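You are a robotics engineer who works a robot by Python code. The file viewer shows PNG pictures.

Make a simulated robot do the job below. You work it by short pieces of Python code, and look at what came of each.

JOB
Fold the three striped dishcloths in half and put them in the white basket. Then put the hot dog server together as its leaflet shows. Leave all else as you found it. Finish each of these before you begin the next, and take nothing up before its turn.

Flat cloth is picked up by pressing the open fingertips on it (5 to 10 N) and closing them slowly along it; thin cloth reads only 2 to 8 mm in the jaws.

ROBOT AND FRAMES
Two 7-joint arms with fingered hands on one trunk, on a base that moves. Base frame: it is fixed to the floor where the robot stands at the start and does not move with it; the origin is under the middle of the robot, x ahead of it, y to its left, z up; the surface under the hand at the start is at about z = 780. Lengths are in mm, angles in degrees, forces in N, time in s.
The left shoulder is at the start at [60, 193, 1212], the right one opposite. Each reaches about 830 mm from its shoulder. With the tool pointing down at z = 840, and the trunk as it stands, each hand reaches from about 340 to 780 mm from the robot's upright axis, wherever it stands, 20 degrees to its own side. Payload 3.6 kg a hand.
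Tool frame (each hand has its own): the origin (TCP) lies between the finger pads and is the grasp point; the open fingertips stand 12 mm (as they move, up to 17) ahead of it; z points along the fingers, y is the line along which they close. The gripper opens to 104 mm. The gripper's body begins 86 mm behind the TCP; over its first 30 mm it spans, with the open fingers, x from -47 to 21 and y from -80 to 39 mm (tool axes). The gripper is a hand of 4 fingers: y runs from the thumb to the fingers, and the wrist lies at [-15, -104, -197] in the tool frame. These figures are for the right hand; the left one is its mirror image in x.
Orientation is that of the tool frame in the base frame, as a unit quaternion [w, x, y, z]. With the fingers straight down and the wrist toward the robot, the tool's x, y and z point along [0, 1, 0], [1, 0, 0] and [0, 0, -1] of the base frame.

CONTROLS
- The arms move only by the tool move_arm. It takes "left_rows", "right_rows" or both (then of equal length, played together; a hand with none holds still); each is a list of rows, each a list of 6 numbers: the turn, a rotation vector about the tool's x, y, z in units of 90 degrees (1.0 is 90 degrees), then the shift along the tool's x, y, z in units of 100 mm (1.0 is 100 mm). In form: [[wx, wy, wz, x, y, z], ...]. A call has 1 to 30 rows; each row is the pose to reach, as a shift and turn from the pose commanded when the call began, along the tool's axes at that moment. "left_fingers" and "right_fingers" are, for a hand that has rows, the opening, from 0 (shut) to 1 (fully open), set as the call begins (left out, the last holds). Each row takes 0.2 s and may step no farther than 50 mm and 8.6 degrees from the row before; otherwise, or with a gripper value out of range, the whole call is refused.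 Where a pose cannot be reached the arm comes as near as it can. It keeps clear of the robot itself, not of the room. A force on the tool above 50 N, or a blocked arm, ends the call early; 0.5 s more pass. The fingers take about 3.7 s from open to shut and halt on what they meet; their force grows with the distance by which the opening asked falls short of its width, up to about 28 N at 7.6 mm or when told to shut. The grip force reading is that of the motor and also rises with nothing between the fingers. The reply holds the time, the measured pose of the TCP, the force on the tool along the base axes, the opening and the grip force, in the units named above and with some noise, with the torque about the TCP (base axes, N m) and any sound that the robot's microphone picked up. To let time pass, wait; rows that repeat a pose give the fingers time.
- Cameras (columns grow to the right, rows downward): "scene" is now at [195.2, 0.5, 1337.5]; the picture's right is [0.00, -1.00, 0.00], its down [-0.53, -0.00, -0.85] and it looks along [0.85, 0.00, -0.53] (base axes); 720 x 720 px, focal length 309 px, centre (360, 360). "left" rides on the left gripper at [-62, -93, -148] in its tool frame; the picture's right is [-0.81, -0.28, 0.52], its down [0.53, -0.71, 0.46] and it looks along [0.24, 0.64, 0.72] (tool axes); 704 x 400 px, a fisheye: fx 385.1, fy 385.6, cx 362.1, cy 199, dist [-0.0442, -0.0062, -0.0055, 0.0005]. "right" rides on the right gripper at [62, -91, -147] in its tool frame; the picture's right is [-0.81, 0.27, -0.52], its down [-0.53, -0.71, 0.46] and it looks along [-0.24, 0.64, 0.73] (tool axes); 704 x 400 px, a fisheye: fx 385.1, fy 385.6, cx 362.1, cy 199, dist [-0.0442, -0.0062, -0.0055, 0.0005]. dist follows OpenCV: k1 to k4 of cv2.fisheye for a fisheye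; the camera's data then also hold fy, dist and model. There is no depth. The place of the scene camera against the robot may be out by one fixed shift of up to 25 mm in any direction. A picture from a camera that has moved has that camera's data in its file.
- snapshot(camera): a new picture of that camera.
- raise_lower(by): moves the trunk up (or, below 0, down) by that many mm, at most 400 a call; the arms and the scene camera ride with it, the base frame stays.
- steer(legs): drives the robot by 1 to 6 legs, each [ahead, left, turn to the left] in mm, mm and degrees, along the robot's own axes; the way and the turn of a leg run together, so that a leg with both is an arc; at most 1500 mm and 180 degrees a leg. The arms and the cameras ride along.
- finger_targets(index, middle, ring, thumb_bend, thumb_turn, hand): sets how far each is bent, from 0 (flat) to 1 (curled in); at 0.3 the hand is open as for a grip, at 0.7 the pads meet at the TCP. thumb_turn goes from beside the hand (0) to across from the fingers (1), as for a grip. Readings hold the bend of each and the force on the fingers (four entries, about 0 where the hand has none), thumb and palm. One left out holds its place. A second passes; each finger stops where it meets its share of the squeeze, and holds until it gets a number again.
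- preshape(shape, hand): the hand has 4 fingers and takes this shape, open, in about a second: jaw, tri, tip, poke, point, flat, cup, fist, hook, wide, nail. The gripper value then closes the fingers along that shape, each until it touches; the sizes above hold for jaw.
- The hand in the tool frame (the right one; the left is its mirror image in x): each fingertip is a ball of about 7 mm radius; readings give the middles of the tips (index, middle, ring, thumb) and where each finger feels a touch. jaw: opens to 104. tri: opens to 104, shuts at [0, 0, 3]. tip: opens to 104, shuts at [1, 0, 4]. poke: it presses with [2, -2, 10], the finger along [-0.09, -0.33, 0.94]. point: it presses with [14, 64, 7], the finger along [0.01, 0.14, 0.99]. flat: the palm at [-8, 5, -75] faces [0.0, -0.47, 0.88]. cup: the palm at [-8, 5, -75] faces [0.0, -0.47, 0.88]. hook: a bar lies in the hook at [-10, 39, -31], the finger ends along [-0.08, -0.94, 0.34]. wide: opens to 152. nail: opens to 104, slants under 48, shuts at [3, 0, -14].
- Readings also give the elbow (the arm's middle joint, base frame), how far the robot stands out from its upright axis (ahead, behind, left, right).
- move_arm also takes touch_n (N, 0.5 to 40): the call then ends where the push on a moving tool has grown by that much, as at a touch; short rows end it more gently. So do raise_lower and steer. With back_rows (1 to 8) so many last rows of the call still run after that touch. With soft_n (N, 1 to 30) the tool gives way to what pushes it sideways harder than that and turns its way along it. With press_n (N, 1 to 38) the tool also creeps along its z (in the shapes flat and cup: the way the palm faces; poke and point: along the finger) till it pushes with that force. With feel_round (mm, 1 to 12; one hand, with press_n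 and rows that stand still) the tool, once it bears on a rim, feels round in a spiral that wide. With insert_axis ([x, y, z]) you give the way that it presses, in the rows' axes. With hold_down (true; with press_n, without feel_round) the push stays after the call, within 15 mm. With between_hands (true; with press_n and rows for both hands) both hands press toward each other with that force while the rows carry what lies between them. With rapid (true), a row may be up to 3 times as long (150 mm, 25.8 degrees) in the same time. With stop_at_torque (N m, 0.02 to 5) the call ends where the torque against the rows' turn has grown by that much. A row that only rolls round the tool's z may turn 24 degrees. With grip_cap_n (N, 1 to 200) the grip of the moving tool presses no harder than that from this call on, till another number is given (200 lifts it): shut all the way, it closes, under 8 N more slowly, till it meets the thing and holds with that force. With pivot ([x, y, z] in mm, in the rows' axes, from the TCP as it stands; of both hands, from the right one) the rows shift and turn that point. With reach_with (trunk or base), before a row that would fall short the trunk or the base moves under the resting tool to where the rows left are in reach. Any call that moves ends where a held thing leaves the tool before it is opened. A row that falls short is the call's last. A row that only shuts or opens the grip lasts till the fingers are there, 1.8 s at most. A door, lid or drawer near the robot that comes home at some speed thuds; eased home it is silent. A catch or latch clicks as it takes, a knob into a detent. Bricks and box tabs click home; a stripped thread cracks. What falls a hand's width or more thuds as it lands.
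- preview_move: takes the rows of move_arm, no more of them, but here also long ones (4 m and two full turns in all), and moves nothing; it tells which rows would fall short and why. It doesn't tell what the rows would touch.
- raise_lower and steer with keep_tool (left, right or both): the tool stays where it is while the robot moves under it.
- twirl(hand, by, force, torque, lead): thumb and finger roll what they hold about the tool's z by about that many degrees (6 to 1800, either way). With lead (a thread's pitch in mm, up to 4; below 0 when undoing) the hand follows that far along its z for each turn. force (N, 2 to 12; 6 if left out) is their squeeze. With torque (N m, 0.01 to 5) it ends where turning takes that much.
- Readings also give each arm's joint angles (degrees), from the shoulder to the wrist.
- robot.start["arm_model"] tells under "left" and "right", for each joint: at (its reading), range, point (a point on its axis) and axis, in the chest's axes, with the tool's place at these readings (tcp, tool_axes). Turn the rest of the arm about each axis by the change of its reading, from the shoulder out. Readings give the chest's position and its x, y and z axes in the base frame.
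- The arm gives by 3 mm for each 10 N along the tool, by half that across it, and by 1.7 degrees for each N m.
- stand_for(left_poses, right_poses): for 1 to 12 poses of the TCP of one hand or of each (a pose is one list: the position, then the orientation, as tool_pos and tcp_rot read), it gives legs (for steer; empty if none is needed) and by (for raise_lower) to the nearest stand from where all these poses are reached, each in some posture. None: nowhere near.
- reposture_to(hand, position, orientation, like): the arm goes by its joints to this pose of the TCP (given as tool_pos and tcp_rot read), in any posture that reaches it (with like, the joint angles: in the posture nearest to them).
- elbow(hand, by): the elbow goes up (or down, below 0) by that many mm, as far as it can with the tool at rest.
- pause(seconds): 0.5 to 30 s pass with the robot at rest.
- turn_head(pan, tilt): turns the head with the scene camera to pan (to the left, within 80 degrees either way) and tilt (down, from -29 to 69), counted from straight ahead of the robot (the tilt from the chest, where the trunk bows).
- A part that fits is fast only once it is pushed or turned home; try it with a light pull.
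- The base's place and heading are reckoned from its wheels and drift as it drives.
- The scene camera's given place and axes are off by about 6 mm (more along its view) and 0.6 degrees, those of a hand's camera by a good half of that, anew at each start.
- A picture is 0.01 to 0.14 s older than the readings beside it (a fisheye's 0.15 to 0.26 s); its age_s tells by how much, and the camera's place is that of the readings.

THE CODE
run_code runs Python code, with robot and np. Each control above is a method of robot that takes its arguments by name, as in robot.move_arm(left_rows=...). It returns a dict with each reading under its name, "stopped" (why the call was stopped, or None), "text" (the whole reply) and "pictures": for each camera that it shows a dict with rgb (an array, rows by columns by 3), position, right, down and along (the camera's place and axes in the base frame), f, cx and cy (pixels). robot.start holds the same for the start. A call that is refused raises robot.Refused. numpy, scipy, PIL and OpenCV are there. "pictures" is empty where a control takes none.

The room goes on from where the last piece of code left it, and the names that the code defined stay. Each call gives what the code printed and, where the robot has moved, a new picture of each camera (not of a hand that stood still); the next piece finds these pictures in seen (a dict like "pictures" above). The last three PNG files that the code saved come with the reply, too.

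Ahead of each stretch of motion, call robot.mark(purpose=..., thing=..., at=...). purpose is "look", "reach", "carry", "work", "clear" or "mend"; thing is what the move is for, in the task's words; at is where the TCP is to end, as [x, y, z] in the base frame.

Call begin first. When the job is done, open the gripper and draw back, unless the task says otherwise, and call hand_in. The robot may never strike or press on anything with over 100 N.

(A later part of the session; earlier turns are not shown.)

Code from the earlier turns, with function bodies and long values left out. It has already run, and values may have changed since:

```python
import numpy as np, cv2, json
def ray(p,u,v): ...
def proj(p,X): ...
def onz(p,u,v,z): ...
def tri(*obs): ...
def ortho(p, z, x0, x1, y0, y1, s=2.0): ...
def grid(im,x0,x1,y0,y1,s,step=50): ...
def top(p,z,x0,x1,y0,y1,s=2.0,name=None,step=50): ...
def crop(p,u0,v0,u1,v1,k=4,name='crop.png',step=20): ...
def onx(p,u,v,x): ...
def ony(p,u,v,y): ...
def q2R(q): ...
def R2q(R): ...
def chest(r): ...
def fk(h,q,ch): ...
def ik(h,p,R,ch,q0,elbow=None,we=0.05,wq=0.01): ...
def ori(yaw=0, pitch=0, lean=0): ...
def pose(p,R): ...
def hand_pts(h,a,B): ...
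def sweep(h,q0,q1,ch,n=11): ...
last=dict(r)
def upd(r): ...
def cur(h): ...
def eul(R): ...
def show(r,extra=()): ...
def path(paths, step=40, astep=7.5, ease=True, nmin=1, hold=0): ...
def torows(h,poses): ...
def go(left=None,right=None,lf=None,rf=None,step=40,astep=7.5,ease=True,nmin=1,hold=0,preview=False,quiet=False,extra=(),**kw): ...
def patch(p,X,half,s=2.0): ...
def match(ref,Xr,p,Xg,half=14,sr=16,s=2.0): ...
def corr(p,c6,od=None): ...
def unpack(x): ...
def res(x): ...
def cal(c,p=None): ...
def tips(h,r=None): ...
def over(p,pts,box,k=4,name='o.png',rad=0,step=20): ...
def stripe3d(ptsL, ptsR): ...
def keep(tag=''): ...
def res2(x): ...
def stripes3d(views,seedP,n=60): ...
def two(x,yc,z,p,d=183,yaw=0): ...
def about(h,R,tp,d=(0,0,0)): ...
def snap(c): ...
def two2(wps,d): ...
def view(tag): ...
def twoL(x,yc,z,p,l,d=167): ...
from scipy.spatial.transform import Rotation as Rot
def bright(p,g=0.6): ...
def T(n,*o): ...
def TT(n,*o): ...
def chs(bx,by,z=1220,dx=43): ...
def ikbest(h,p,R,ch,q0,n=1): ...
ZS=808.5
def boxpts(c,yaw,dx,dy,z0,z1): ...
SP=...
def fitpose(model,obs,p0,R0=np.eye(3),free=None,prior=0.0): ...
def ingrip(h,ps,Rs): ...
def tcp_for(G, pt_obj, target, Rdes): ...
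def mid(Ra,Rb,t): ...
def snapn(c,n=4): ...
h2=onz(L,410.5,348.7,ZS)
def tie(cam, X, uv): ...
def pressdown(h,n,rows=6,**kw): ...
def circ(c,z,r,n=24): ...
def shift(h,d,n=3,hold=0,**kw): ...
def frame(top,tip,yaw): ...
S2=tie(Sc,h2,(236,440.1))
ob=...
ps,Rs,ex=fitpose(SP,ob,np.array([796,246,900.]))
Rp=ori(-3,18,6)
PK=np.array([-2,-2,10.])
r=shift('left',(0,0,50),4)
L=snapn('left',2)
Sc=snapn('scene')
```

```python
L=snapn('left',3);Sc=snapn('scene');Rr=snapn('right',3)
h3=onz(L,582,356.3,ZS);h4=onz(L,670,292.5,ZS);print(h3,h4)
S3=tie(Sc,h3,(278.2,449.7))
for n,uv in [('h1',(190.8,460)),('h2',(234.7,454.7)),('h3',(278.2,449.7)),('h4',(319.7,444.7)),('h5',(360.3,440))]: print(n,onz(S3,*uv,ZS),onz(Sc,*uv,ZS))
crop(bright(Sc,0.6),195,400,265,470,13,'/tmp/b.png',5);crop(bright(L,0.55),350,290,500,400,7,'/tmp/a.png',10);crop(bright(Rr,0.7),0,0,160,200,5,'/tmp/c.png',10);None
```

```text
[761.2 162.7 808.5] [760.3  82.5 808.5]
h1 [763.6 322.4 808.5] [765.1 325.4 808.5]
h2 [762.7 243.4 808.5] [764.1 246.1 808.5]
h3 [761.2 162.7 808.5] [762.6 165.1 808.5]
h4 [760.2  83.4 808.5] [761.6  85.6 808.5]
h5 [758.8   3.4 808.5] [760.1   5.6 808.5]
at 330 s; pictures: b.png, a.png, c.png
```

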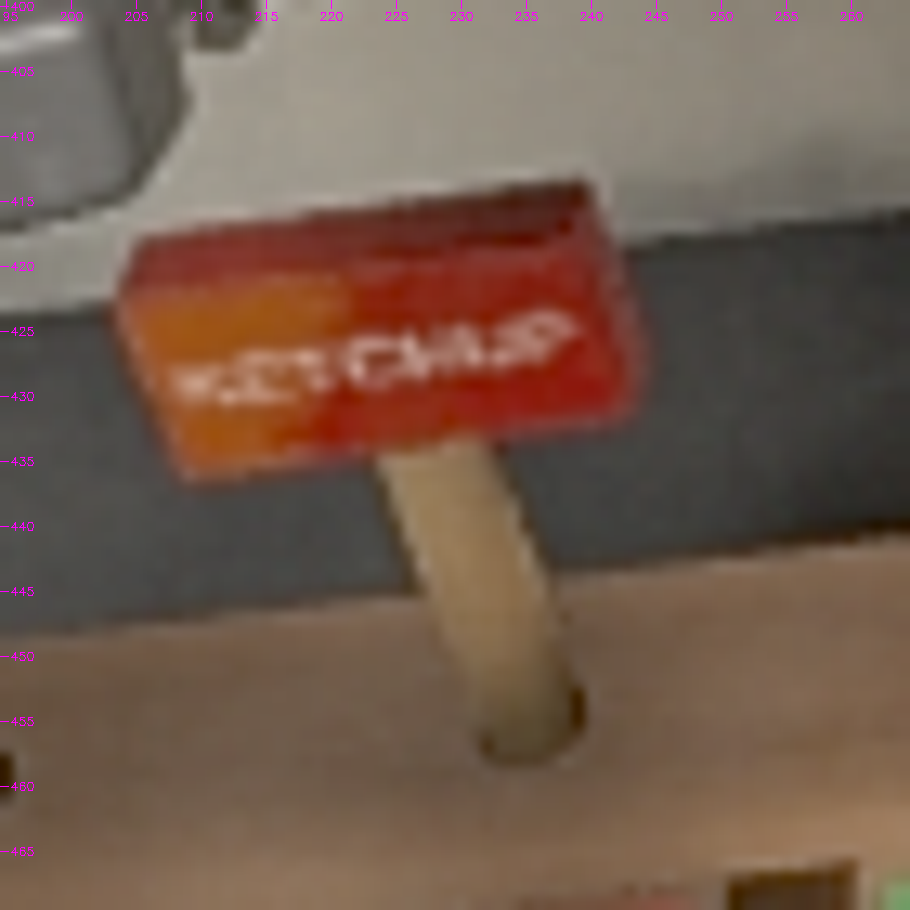

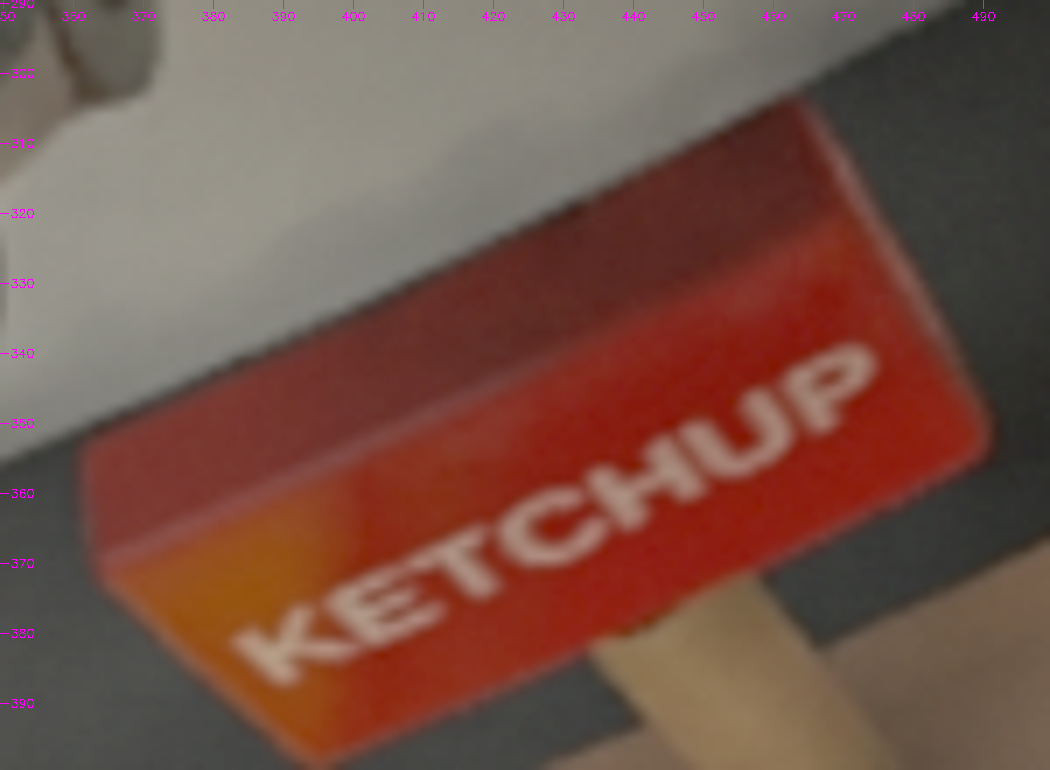

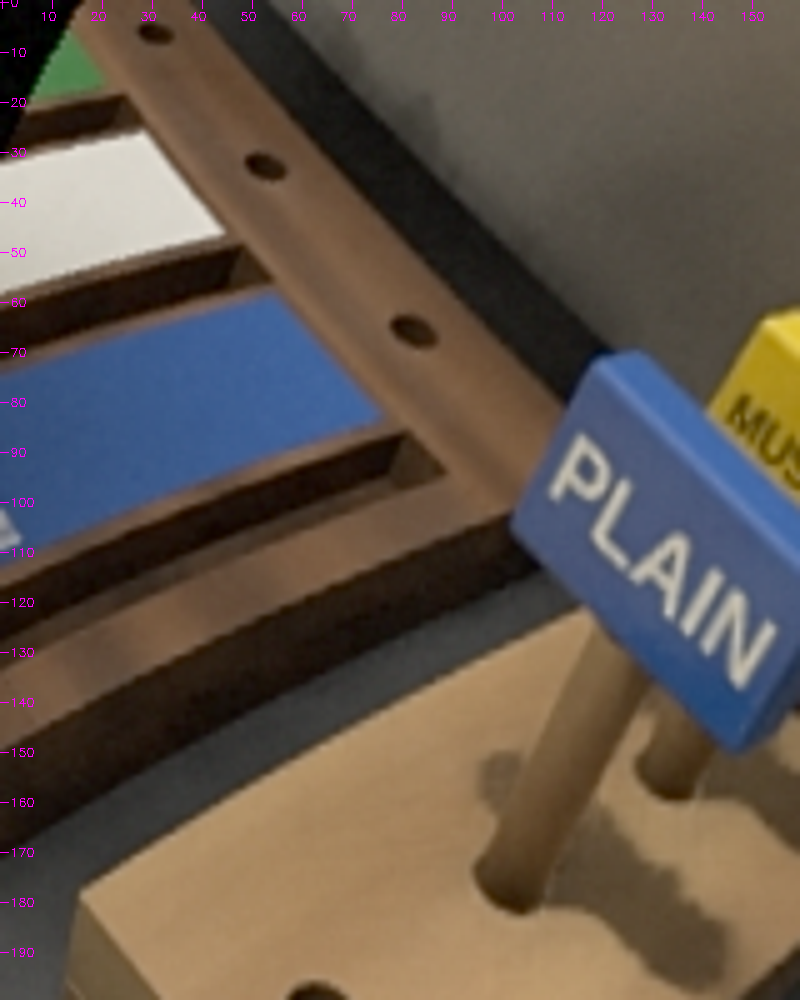

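```python
ob=[(L,'tfr',472.5,319),(L,'tbr',464,302),(L,'bfr',491.5,353.5),(L,'bfl',395,400),(L,'tfl',362.7,371.5),(L,'tbl',360.7,353),(S3,'tfr',238.7,418),(S3,'tbr',240,413),(S3,'bfr',243,432),(S3,'bfl',208.5,437),(S3,'tfl',203,422.5),(S3,'tbl',205,418),(S3,'hole',234.9,454.8)]
ps,Rs,ex=fitpose(SP,ob,np.array([770,246,900.]))
print('tip',ps+Rs@np.array(SP['tip']))
```

```text
pos [775.9 244.6 901.7] yaw,pitch,roll [ 0.1  9.4 -1.6] extra [] res [-0.9, -0.6, 0.9, 0.9, 0.9, -0.6, -1.5, -0.7, 0.4, -0.6, 1.1, 1.4, -0.2, -0.3, -0.3, 0.2, 0.0, -0.7, -0.6, -0.6, -0.9, 0.3, -1.0, 0.1, 0.2, 0.3]
tip [758.7 241.7 798.1]
at 330 s; pictures: none, as the robot has not moved
```

```python
RDES=Rot.from_euler('z',-0.9,degrees=True).as_matrix()
Rg=Rs@ori(0,4,10);pg=ps+Rs@np.array([0,0,-14.])-Rg@np.array([0,0,3.0]);print(pg,eul(Rg))
robot.mark(purpose='mend',thing='KETCHUP sign',at=np.round(pg).tolist())
p0,R0=cur('left')
r=go(left=[((778,247,936),ori(-1,8,9))],step=14,quiet=True)
r=upd(robot.preshape(shape='jaw',hand='left'))
r=go(left=[(pg+Rs@np.array([0,0,25.]),Rg),(pg,Rg)],nmin=12,lf=0.3,grip_cap_n=14,extra=('bend',))
```

```text
[773.8 244.9 890.8] [ 2.1 -5.6 11.4]
t 334.7 stopped None | base [207.4, 69.1, -0.4] chest [245.3, 69.4, 1220.0] out [630.0, 260.0, 490.0, 440.0]
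  left [774.3, 244.9, 891.1] ypl [ 2.  -5.4 11.3] F [0.2, -0.3, -0.2] w 31.9 g 0.0 elb [464.0, 481.0, 1108.0] q [84, 50, -70, 97, 53, -60, 55]
      bend [0.58, 0.58, 0.58, 0.57, 1.0]
  right [557.2, -306.7, 952.3] ypl [-0.  27.9  7.8] F [0.5, -0.1, -0.3] w 25.8 g 0.1 elb [96.0, -280.0, 996.0] q [-18, 27, 41, 142, 44, -46, -5]
      bend [0.6, 0.6, 0.6, 0.6, 1.0]
  * left joints allow a turn about the tool's z of [100.0, -130.0]
at 335 s; pictures: scene, left
```

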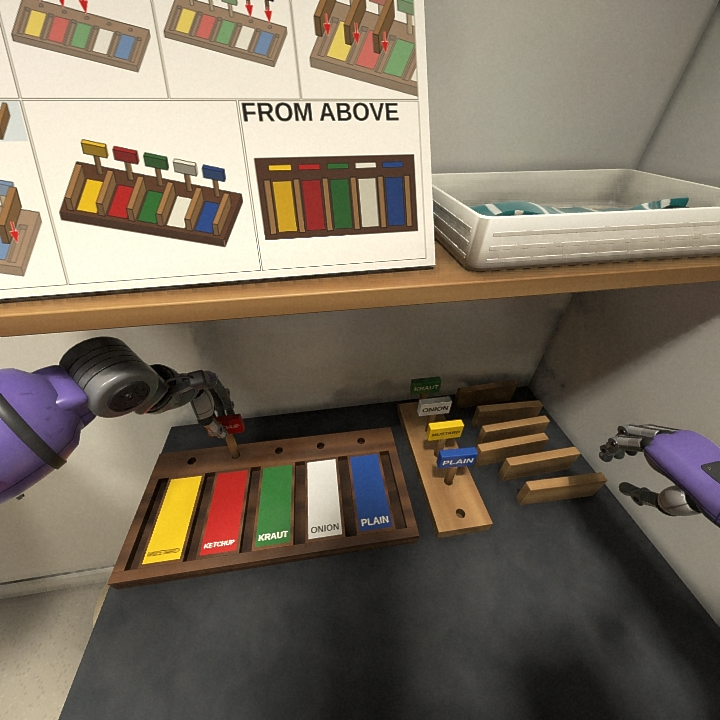

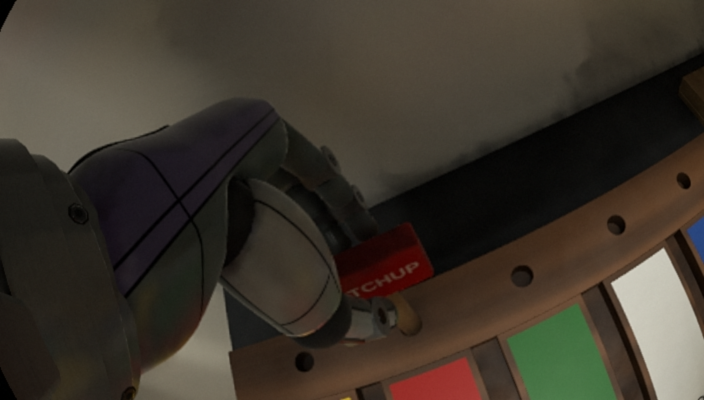

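```python
r=upd(robot.finger_targets(index=0.8,middle=0.8,thumb_bend=0.8,hand='left'));show(r,('fingertips','finger forces','touch'))
L=snapn('left',2);Sc=snapn('scene');crop(bright(L,0.55),290,190,540,390,5,'/tmp/a.png',10);crop(bright(Sc,0.6),195,400,295,470,12,'/tmp/b.png',5);None
```

```text
t 335.6 stopped None | base [207.4, 69.1, -0.4] chest [245.3, 69.3, 1220.0] out [630.0, 260.0, 490.0, 440.0]
  left [773.7, 244.7, 890.4] ypl [ 2.  -5.5 11.4] F [-1.6, -0.2, -0.1] w 9.8 g 10.8 elb [464.0, 481.0, 1108.0] q [84, 50, -70, 98, 53, -60, 55]
      fingertips [[-7.5, 13.1, 1.5], [11.2, 13.1, 1.3], [27.2, 22.5, 0.8], [-1.7, -11.2, 2.0]]
      finger forces [5.4, 4.8, 0.1, 0.0, 11.7, 0.0]
      touch [[-6.7, 8.8, 1.9], [11.4, 8.4, -0.3], None, [-0.9, -6.7, 2.4]]
  right [557.2, -306.7, 952.3] ypl [-0.  27.9  7.8] F [0.4, -0.1, -0.3] w 25.8 g 0.2 elb [96.0, -280.0, 996.0] q [-18, 27, 41, 142, 44, -46, -5]
      fingertips [[6.0, 20.1, 3.7], [-11.5, 19.3, 4.2], [-25.9, 21.0, 1.1], [0.4, -21.4, 2.6]]
      finger forces [0.0, 0.1, 0.0, 0.1, 0.1, 0.1]
      touch None
  * left_mean force [-0.64, -0.26, -0.26]
  * left_touch [[-6.7, 8.8, 1.9], [11.4, 8.4, -0.3], None, [-0.9, -6.7, 2.4]]
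  * right_mean force [0.37, -0.08, -0.26]
at 336 s; pictures: scene, left, a.png, b.png
```

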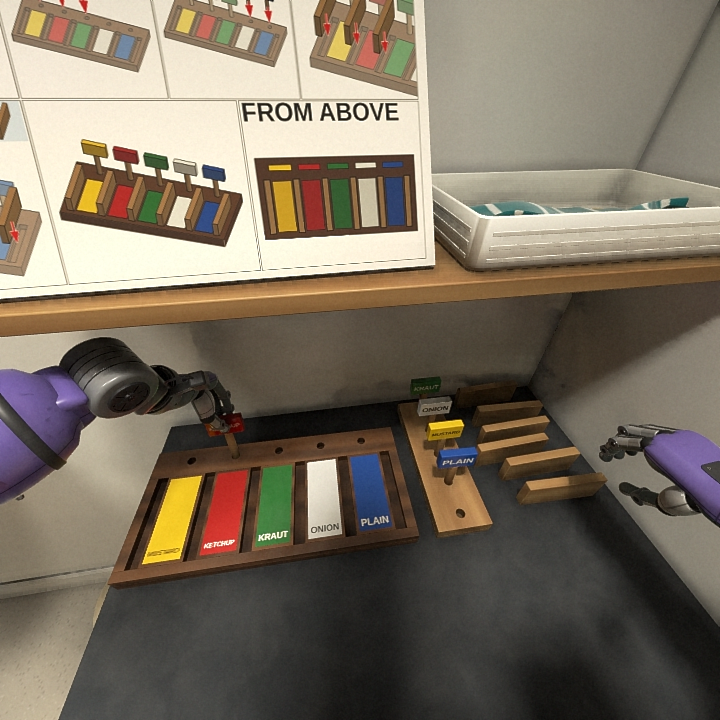

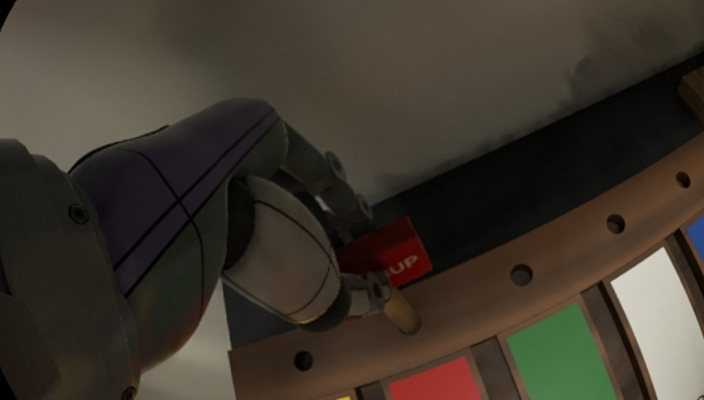

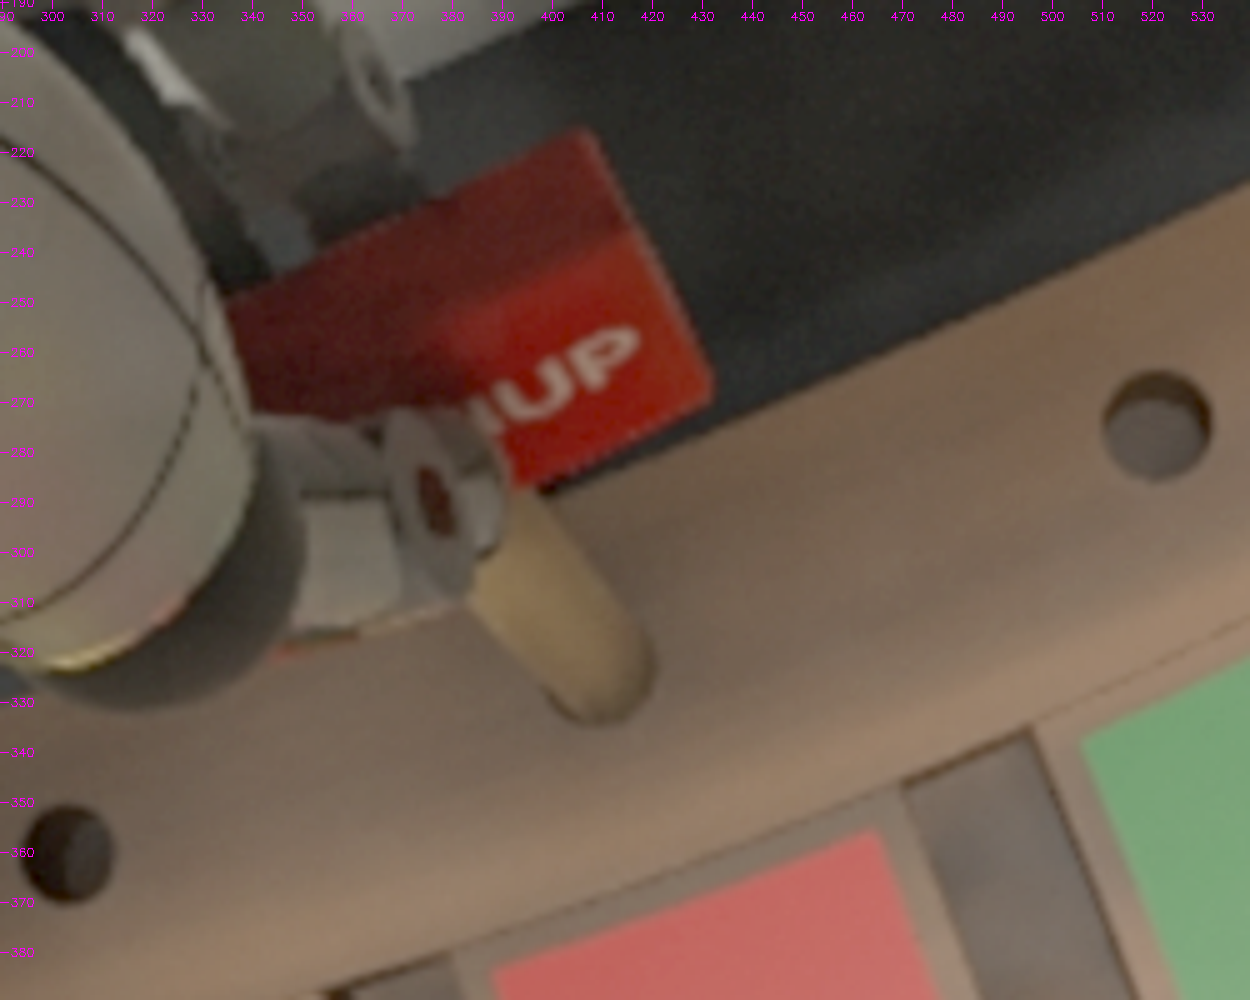

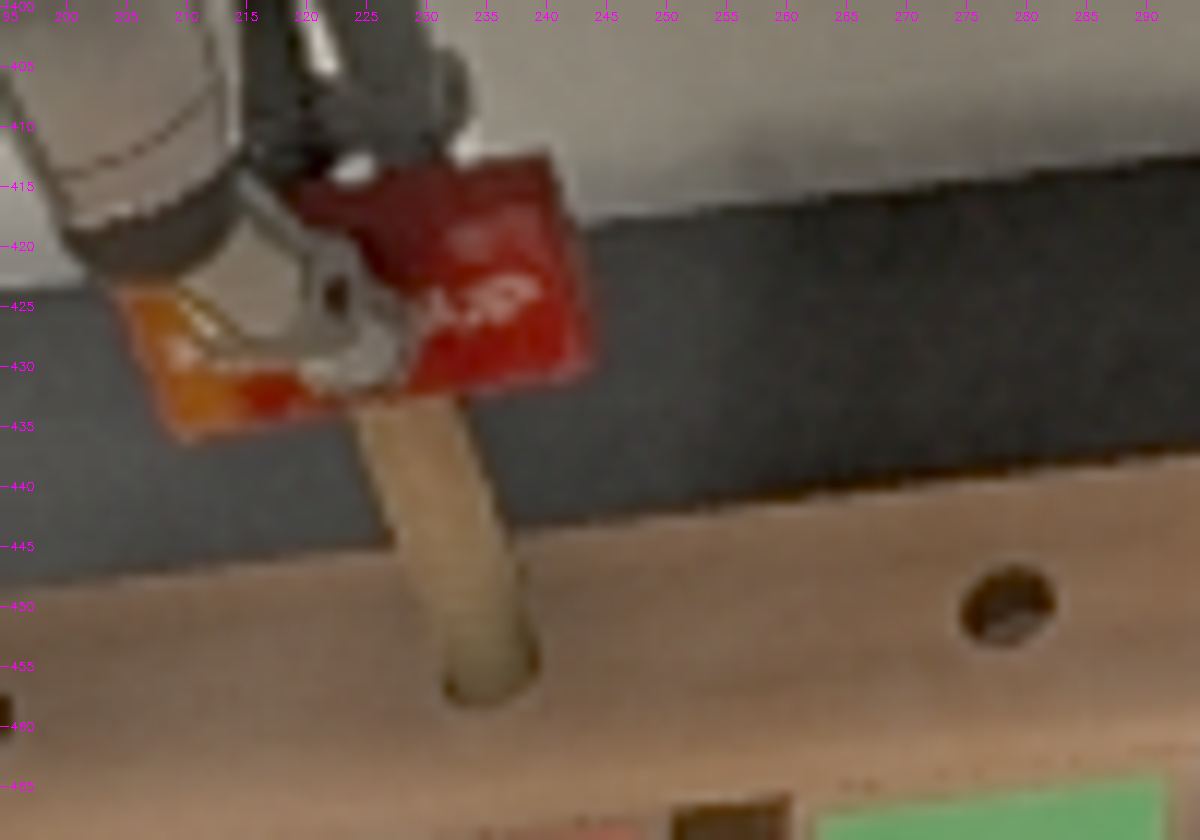

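```python
for k in list(SP):
    if k not in('tip','hole'): SP[k]=(np.sign(SP[k][0])*6.6,SP[k][1],SP[k][2])
h1=onz(L,303,360.3,ZS);h3=onz(L,520.7,274.3,ZS);h2=(h1+h3)/2;print(h1,h2,h3,onz(L,409.7,323.3,ZS))
S3=tie(Sc,h3,(278.4,449.8))
ob=[(L,'tfr',417.5,234.5),(L,'tbr',406.5,214),(L,'bfr',432.7,269),(L,'hole',409.7,323.3),(S3,'tfr',239.3,416.5),(S3,'tbr',240.3,411.8),(S3,'bfr',243.3,430.7),(S3,'bfl',209.3,436.7),(S3,'hole',235.2,455)]
ps,Rs,ex=fitpose(SP,ob,np.array([778,246,900.]))
print('hole pt',ps+Rs@np.array(SP['hole']))
G=ingrip('left',ps,Rs)
wp=[tcp_for(G,SP['hole'],(h2[0],h2[1],809.5),mid(Rs,RDES,t)) for t in (0.33,0.66,1.0)]
print(wp[-1][0],eul(wp[-1][1]))
robot.mark(purpose='mend',thing='KETCHUP sign',at=np.round(wp[-1][0]).tolist())
r=go(left=wp,step=5,astep=4,quiet=True);print(r['left_force'])
r=shift('left',(0,0,-7),4,touch_n=2.5)
L=snapn('left',2);Sc=snapn('scene');crop(bright(L,0.55),320,190,460,370,5,'/tmp/a.png',10);crop(bright(Sc,0.6),195,400,265,470,12,'/tmp/b.png',5)
def signpts(p,R): return [p+R@np.array(SP[k]) for k in SP]
pts=signpts(np.array([h2[0],h2[1],900.]),RDES)
over(bright(tie(Sc,h3,(278.4,449.8)),0.6),pts,(195,400,265,470),12,'/tmp/b.png',step=5);over(bright(L,0.55),pts,(320,190,460,370),5,'/tmp/a.png',step=10);None
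```

```text
[763.1 323.8 808.5] [762.2 243.8 808.5] [761.4 163.7 808.5] [762.1 243.5 808.5]
pos [778.3 244.9 901.2] yaw,pitch,roll [ 2.7 10.3 -0.3] extra [] res [-0.8, 0.3, 0.1, 0.2, 0.9, -0.6, -0.3, 0.2, 0.4, 0.3, 0.3, 0.2, 0.6, -0.1, -0.9, -0.4, 0.0, -0.1]
hole pt [761.8 243.6 809.7]
[759.6 243.8 891.1] [-3.7  5.  10.7]
[0.3, -0.5, -0.5]
t 338.9 stopped in row 4 (left hand): the force on the tool changed by as much as was asked; the commanded pose now lies on the row's line, as far along as the tool got pos [760.4, 243.9, 890.1] F [-0.2, 0.0, 0.6] M [0.0, 0.04, -0.01] w 9.8 ff [6.6, 5.3, 0.0, 0.0, 12.2, 0.1] {'left_touch': [[-7.2, 9.2, 2.2], [10.6, 7.8, -1.3], None, [-0.8, -5.6, 2.1]], 'stopped in row 4 (left hand)': "the force on the tool changed by as much as was asked; the commanded pose now lies on the row's line, as far along as the tool got"}
at 339 s; pictures: scene, left, b.png, a.png
```

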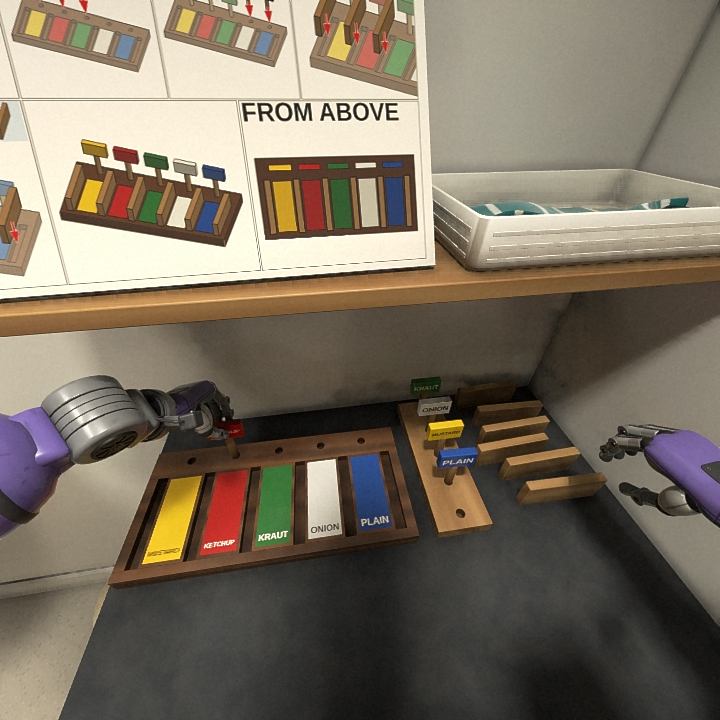

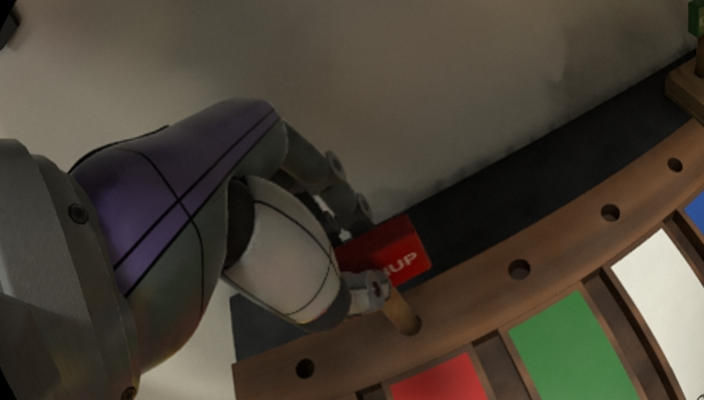

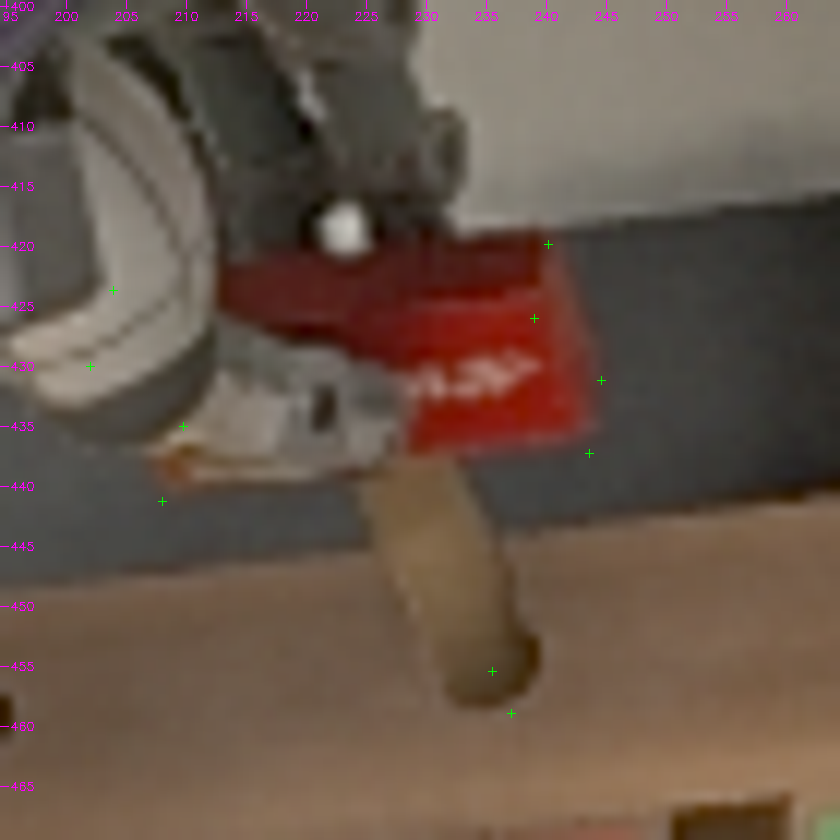

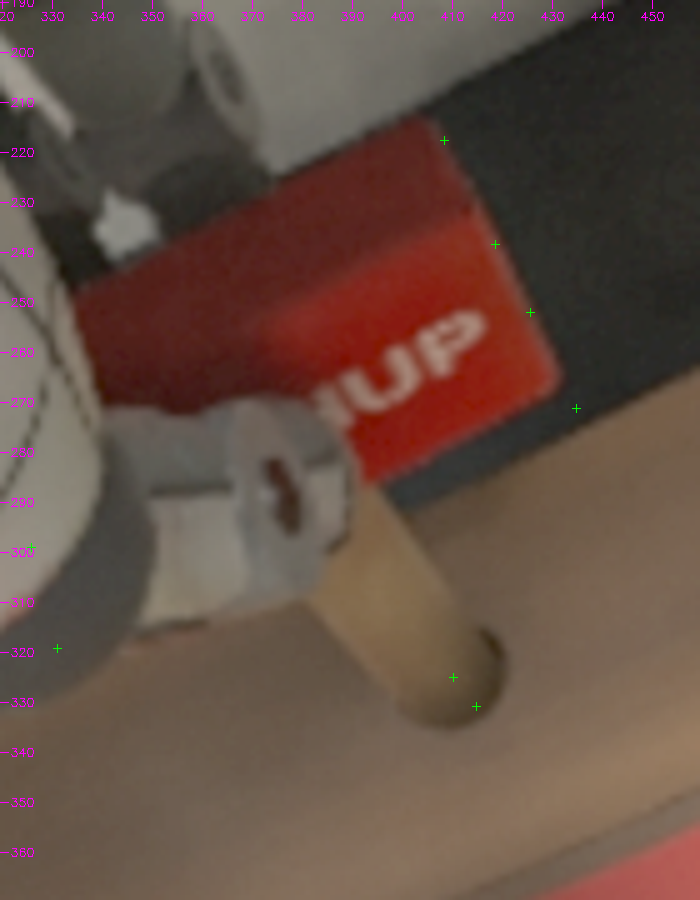

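```python
robot.mark(purpose='clear',thing='KETCHUP sign',at=[760,244,930])
r=shift('left',(0,0,0),1,1,left_fingers=0.27)
p0,R0=cur('left')
r=go(left=[(p0+np.array([0,0,28]),R0),((756,225,932),ori(-1,5,11))],step=16,quiet=True)
robot.mark(purpose='reach',thing='MUSTARD sign',at=[706,-136,925])
r=upd(robot.elbow(hand='left',by=-130));show(r)
RP=ori(-0.5,4,11)
wp=[((720,40,936),RP),((706.5,-120,934),RP),((706.5,-136.5,924),RP)]
go(left=wp,step=36,preview=True)
q=np.array(last['left_joint angles']);ch=chest(last)
for p,R in path({'left':wp},36,7.5,True,1,0)['left']:
    q,e1,e2,pts=ik('left',p,R,ch,q);print(np.round(p),np.round(q),np.round(pts[3]),np.round(pts[5]),round(e1,1))
```

```text
t 340.4 None pos [760.5, 243.9, 889.8] F [0.3, 0.1, -0.2] M [-0.01, 0.03, -0.02] w 29.1 ff [0.1, 0.0, 0.0, 0.0, 0.0, 0.0] {'left_mean force': [-0.04, -0.02, 0.33]}
t 343.4 stopped None | base [207.4, 69.1, -0.4] chest [245.4, 69.2, 1219.9] out [610.0, 260.0, 420.0, 440.0]
  left [755.4, 225.9, 932.4] ypl [-1.1  5.2 10.9] F [0.1, -0.3, 0.2] w 29.4 g 0.0 elb [415.0, 411.0, 980.0] q [51, 31, -22, 112, 28, -81, 36]
  right [557.2, -306.8, 952.2] ypl [-0.1 27.9  7.8] F [-0.1, -0.1, -0.2] w 25.8 g 0.0 elb [96.0, -280.0, 996.0] q [-18, 27, 41, 142, 44, -46, -5]
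12 rows: every row is in reach
left fingertips at the last pose, as now bent (base frame): [[728.0, -144.0, 923.0], [728.0, -127.0, 920.0], [729.0, -110.0, 921.0], [685.0, -138.0, 920.0]]
[751. 208. 933.] [ 51.  29. -23. 114.  26. -83.  37.] [418. 401. 976.] [ 630.  260. 1114.] 0.0
[743. 175. 934.] [ 52.  25. -27. 115.  22. -86.  40.] [426. 381. 971.] [ 623.  227. 1115.] 0.0
[736. 142. 935.] [ 54.  21. -30. 115.  18. -88.  43.] [434. 360. 966.] [ 617.  194. 1117.] 0.0
[730. 109. 935.] [ 55.  17. -34. 115.  14. -91.  45.] [441. 337. 963.] [ 611.  161. 1118.] 0.0
[725.  76. 936.] [ 56.  13. -37. 114.  10. -92.  48.] [448. 313. 962.] [ 607.  128. 1118.] 0.0
[720.  43. 936.] [ 57.   9. -41. 111.   7. -94.  50.] [454. 288. 963.] [ 603.   95. 1119.] 0.0
[716.   9. 936.] [ 58.   4. -44. 108.   4. -94.  52.] [459. 262. 965.] [ 599.   61. 1119.] 0.0
[713. -25. 936.] [ 60.  -0. -47. 104.   1. -94.  54.] [463. 236. 969.] [ 595.   27. 1119.] 0.0
[709. -59. 935.] [ 61.  -5. -49.  99.  -1. -94.  56.] [465. 210. 976.] [ 592.   -8. 1119.] 0.0
[707. -93. 935.] [ 62. -10. -51.  94.  -4. -93.  58.] [467. 185. 984.] [ 590.  -41. 1118.] 0.0
[ 706. -124.  933.] [ 64. -14. -53.  87.  -5. -91.  60.] [467. 161. 994.] [ 589.  -72. 1116.] 0.0
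[ 706. -136.  924.] [ 64. -16. -54.  84.  -6. -89.  61.] [465. 152. 996.] [ 589.  -85. 1107.] 0.0
at 343 s; pictures: scene, left
```

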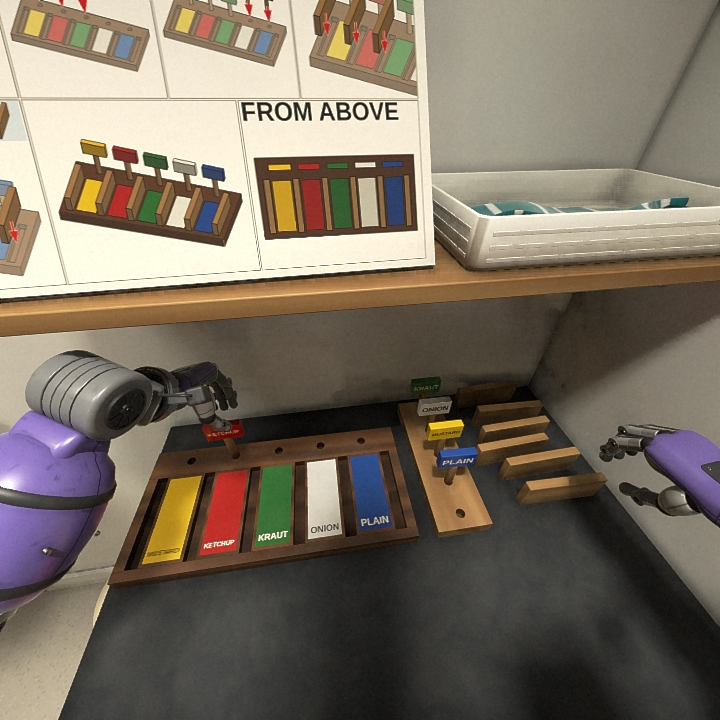

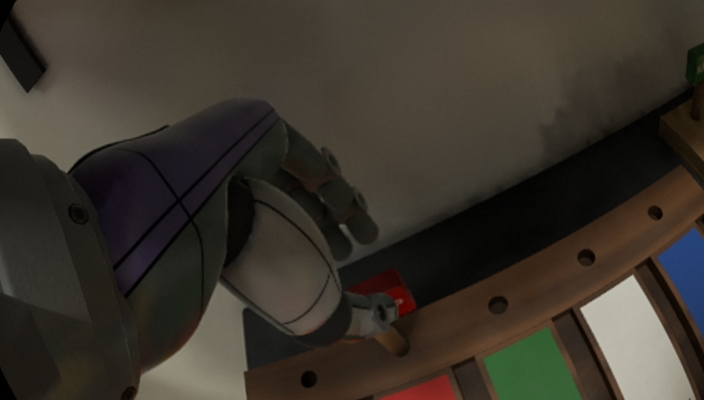

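```python
L=snapn('left',2)
HL={1:onz(L,308.7,379.3,ZS),3:onz(L,498,305.3,ZS),4:onz(L,586.5,257.5,ZS),5:onz(L,655,213.5,ZS)};print(HL)
r=go(left=wp,step=36,lf=0.26)
L=snapn('left',2);Rr=snapn('right',2);Sc=snapn('scene',2)
SR={'P':(653.1,-134.6),'M':(708.2,-135.2),'O':(763.2,-135.8),'Kr':(818.2,-136.4)}
pts=boxpts(SR['M'],-0.5,13,60,864,896)+boxpts(SR['O'],-0.5,13,60,864,896)+boxpts(SR['P'],-0.5,13,60,864,896)
over(bright(L,0.7),pts+list(tips('left')),(320,180,480,400),5,'/tmp/a.png',step=10)
over(bright(Rr,0.7),pts+list(tips('left')),(90,0,270,170),5,'/tmp/b.png',step=10);crop(bright(Sc,0.6),195,400,265,470,12,'/tmp/c.png',5);None
```

```text
{1: array([762.8, 324.9, 808.5]), 3: array([760.6, 164.5, 808.5]), 4: array([759.8,  84.1, 808.5]), 5: array([758.5,   4.8, 808.5])}
t 346.1 stopped None | base [207.4, 69.1, -0.4] chest [245.5, 69.4, 1219.6] out [560.0, 260.0, 260.0, 440.0]
  left [707.0, -137.4, 924.6] ypl [-0.2  4.1 11.2] F [0.2, -0.5, -0.2] w 28.6 g 0.1 elb [516.0, 186.0, 1038.0] q [78, -9, -69, 84, 11, -88, 78]
  right [557.2, -306.7, 952.0] ypl [-0.1 27.8  7.7] F [0.0, -0.2, -0.1] w 25.8 g 0.1 elb [96.0, -280.0, 996.0] q [-18, 27, 41, 142, 44, -46, -5]
  * left joints allow a turn about the tool's z of [130.0, -40.0]
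at 346 s; pictures: scene, left, a.png, b.png, c.png
```

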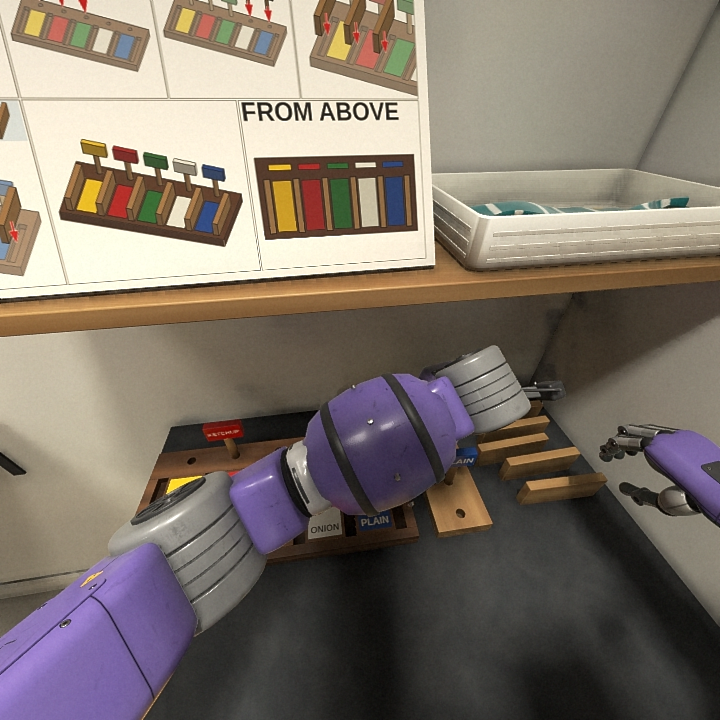

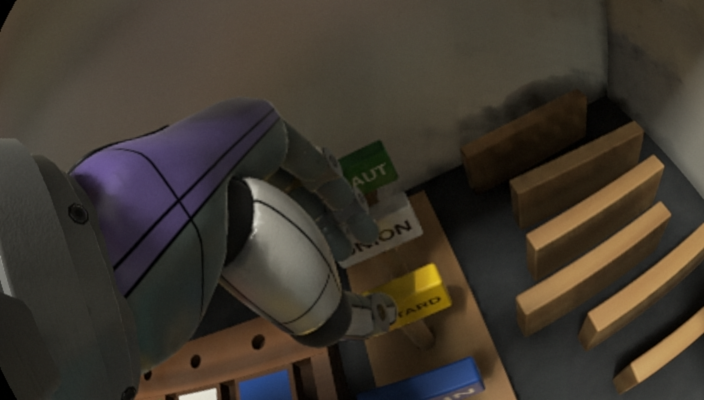

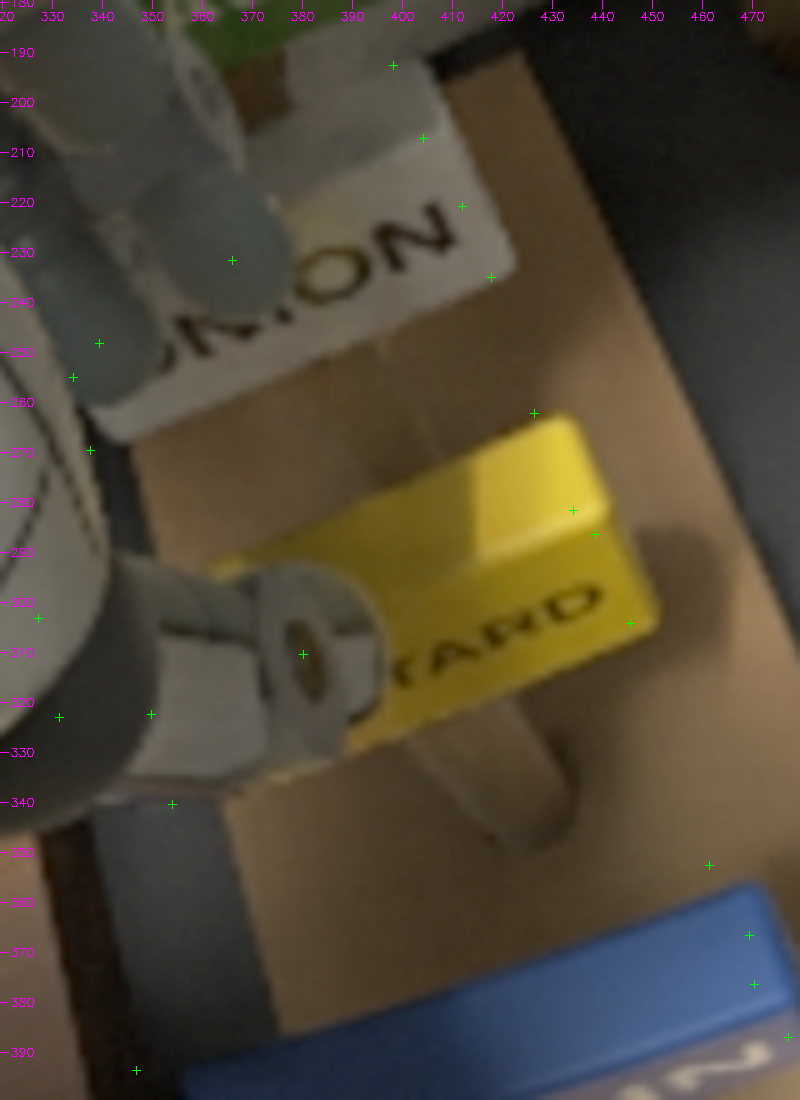

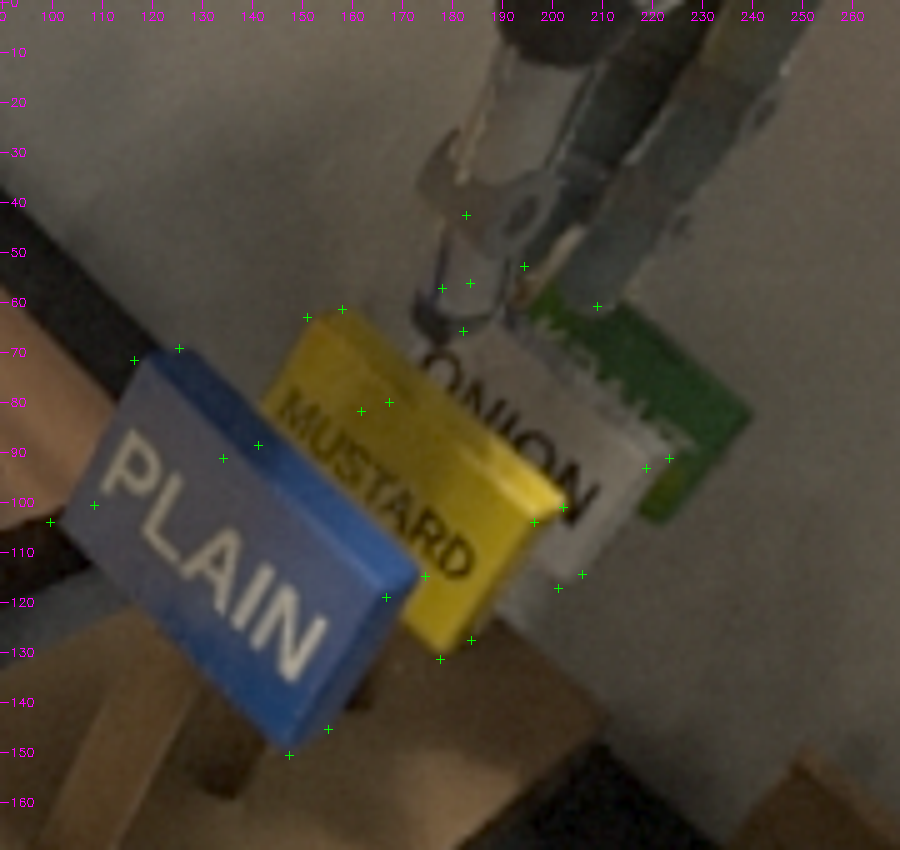

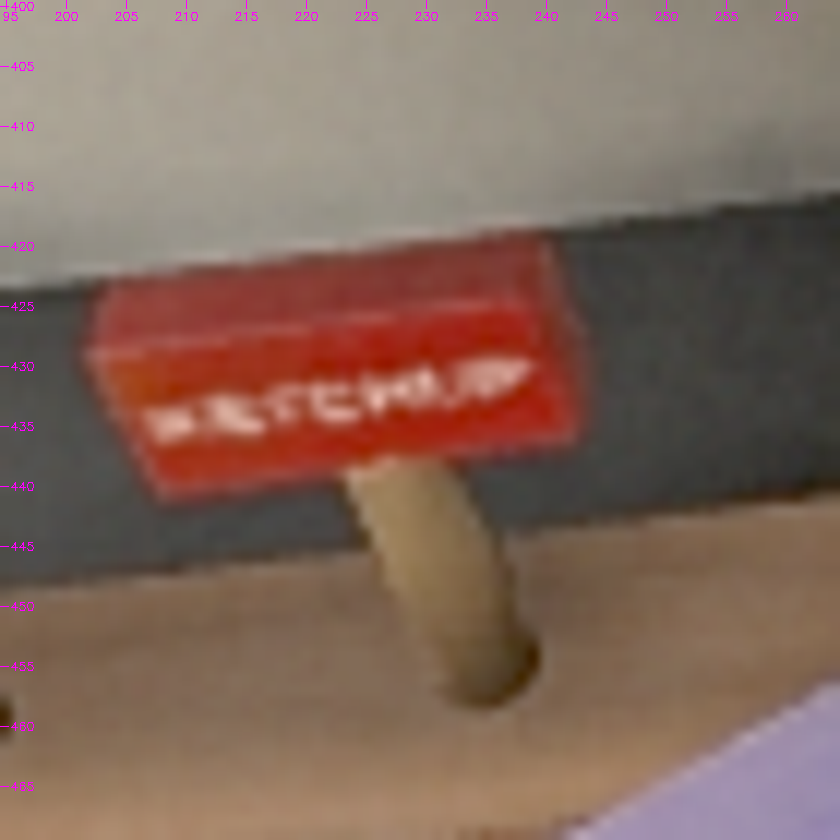

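```python
def picksign(name,x,y,lift=32,R=None):
    R=RP if R is None else R
    robot.mark(purpose='reach',thing=name+' sign',at=[x,y,886])
    r=go(left=[((x,y,886),R)],step=14,quiet=True);print(r['stopped'],r['left_force'],r['left_tool_pos'])
    assert not r['stopped'] and np.linalg.norm(r['left_force'])<3
    r=upd(robot.finger_targets(index=0.8,middle=0.8,thumb_bend=0.8,hand='left'));print(r['left_force'],r['left_finger forces'],r.get('left_touch'))
    assert r['left_finger forces'][4]>5
    robot.mark(purpose='carry',thing=name+' sign',at=[x,y,886+lift])
    r=go(left=[((x,y,886+lift),R)],step=10,extra=('finger forces','touch'))
    return r
r=picksign('MUSTARD',706.5,-138)
L=snapn('left',2);Rr=snapn('right',2)
crop(bright(L,0.7),320,190,460,370,6,'/tmp/a.png',10);crop(bright(Rr,0.7),110,20,250,170,6,'/tmp/b.png',10);None
```

```text
None [0.2, -0.5, -0.1] [706.7, -137.9, 886.2]
[0.2, -0.5, -0.2] [6.8, 5.1, 0.0, 0.1, 11.8, 0.0] [[-7.3, 9.9, 1.4], [10.1, 7.7, 1.5], None, [-0.8, -4.9, 1.8]]
t 349.9 stopped None | base [207.4, 69.1, -0.4] chest [245.2, 69.4, 1220.6] out [560.0, 260.0, 260.0, 440.0]
  left [706.5, -137.8, 917.8] ypl [-0.8  4.  10.7] F [0.4, -0.1, -0.3] w 9.8 g 12.1 elb [550.0, 200.0, 1097.0] q [92, -5, -86, 83, 26, -82, 93]
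      finger forces [6.7, 5.5, 0.0, 0.1, 12.1, 0.0]
      touch [[-7.4, 10.0, 1.9], [10.4, 8.1, 1.2], None, [-1.3, -5.4, 2.7]]
  right [557.3, -306.6, 952.3] ypl [-0.  27.9  7.8] F [-0.1, -0.2, -0.4] w 25.8 g 0.0 elb [96.0, -279.0, 997.0] q [-18, 27, 41, 142, 44, -46, -5]
      finger forces [0.1, 0.1, 0.1, 0.0, 0.0, 0.0]
      touch None
  * left_touch [[-7.4, 10.0, 1.9], [10.4, 8.1, 1.2], None, [-1.3, -5.4, 2.7]]
  * left joints allow a turn about the tool's z of [70.0, -40.0]
at 350 s; pictures: scene, left, a.png, b.png
```

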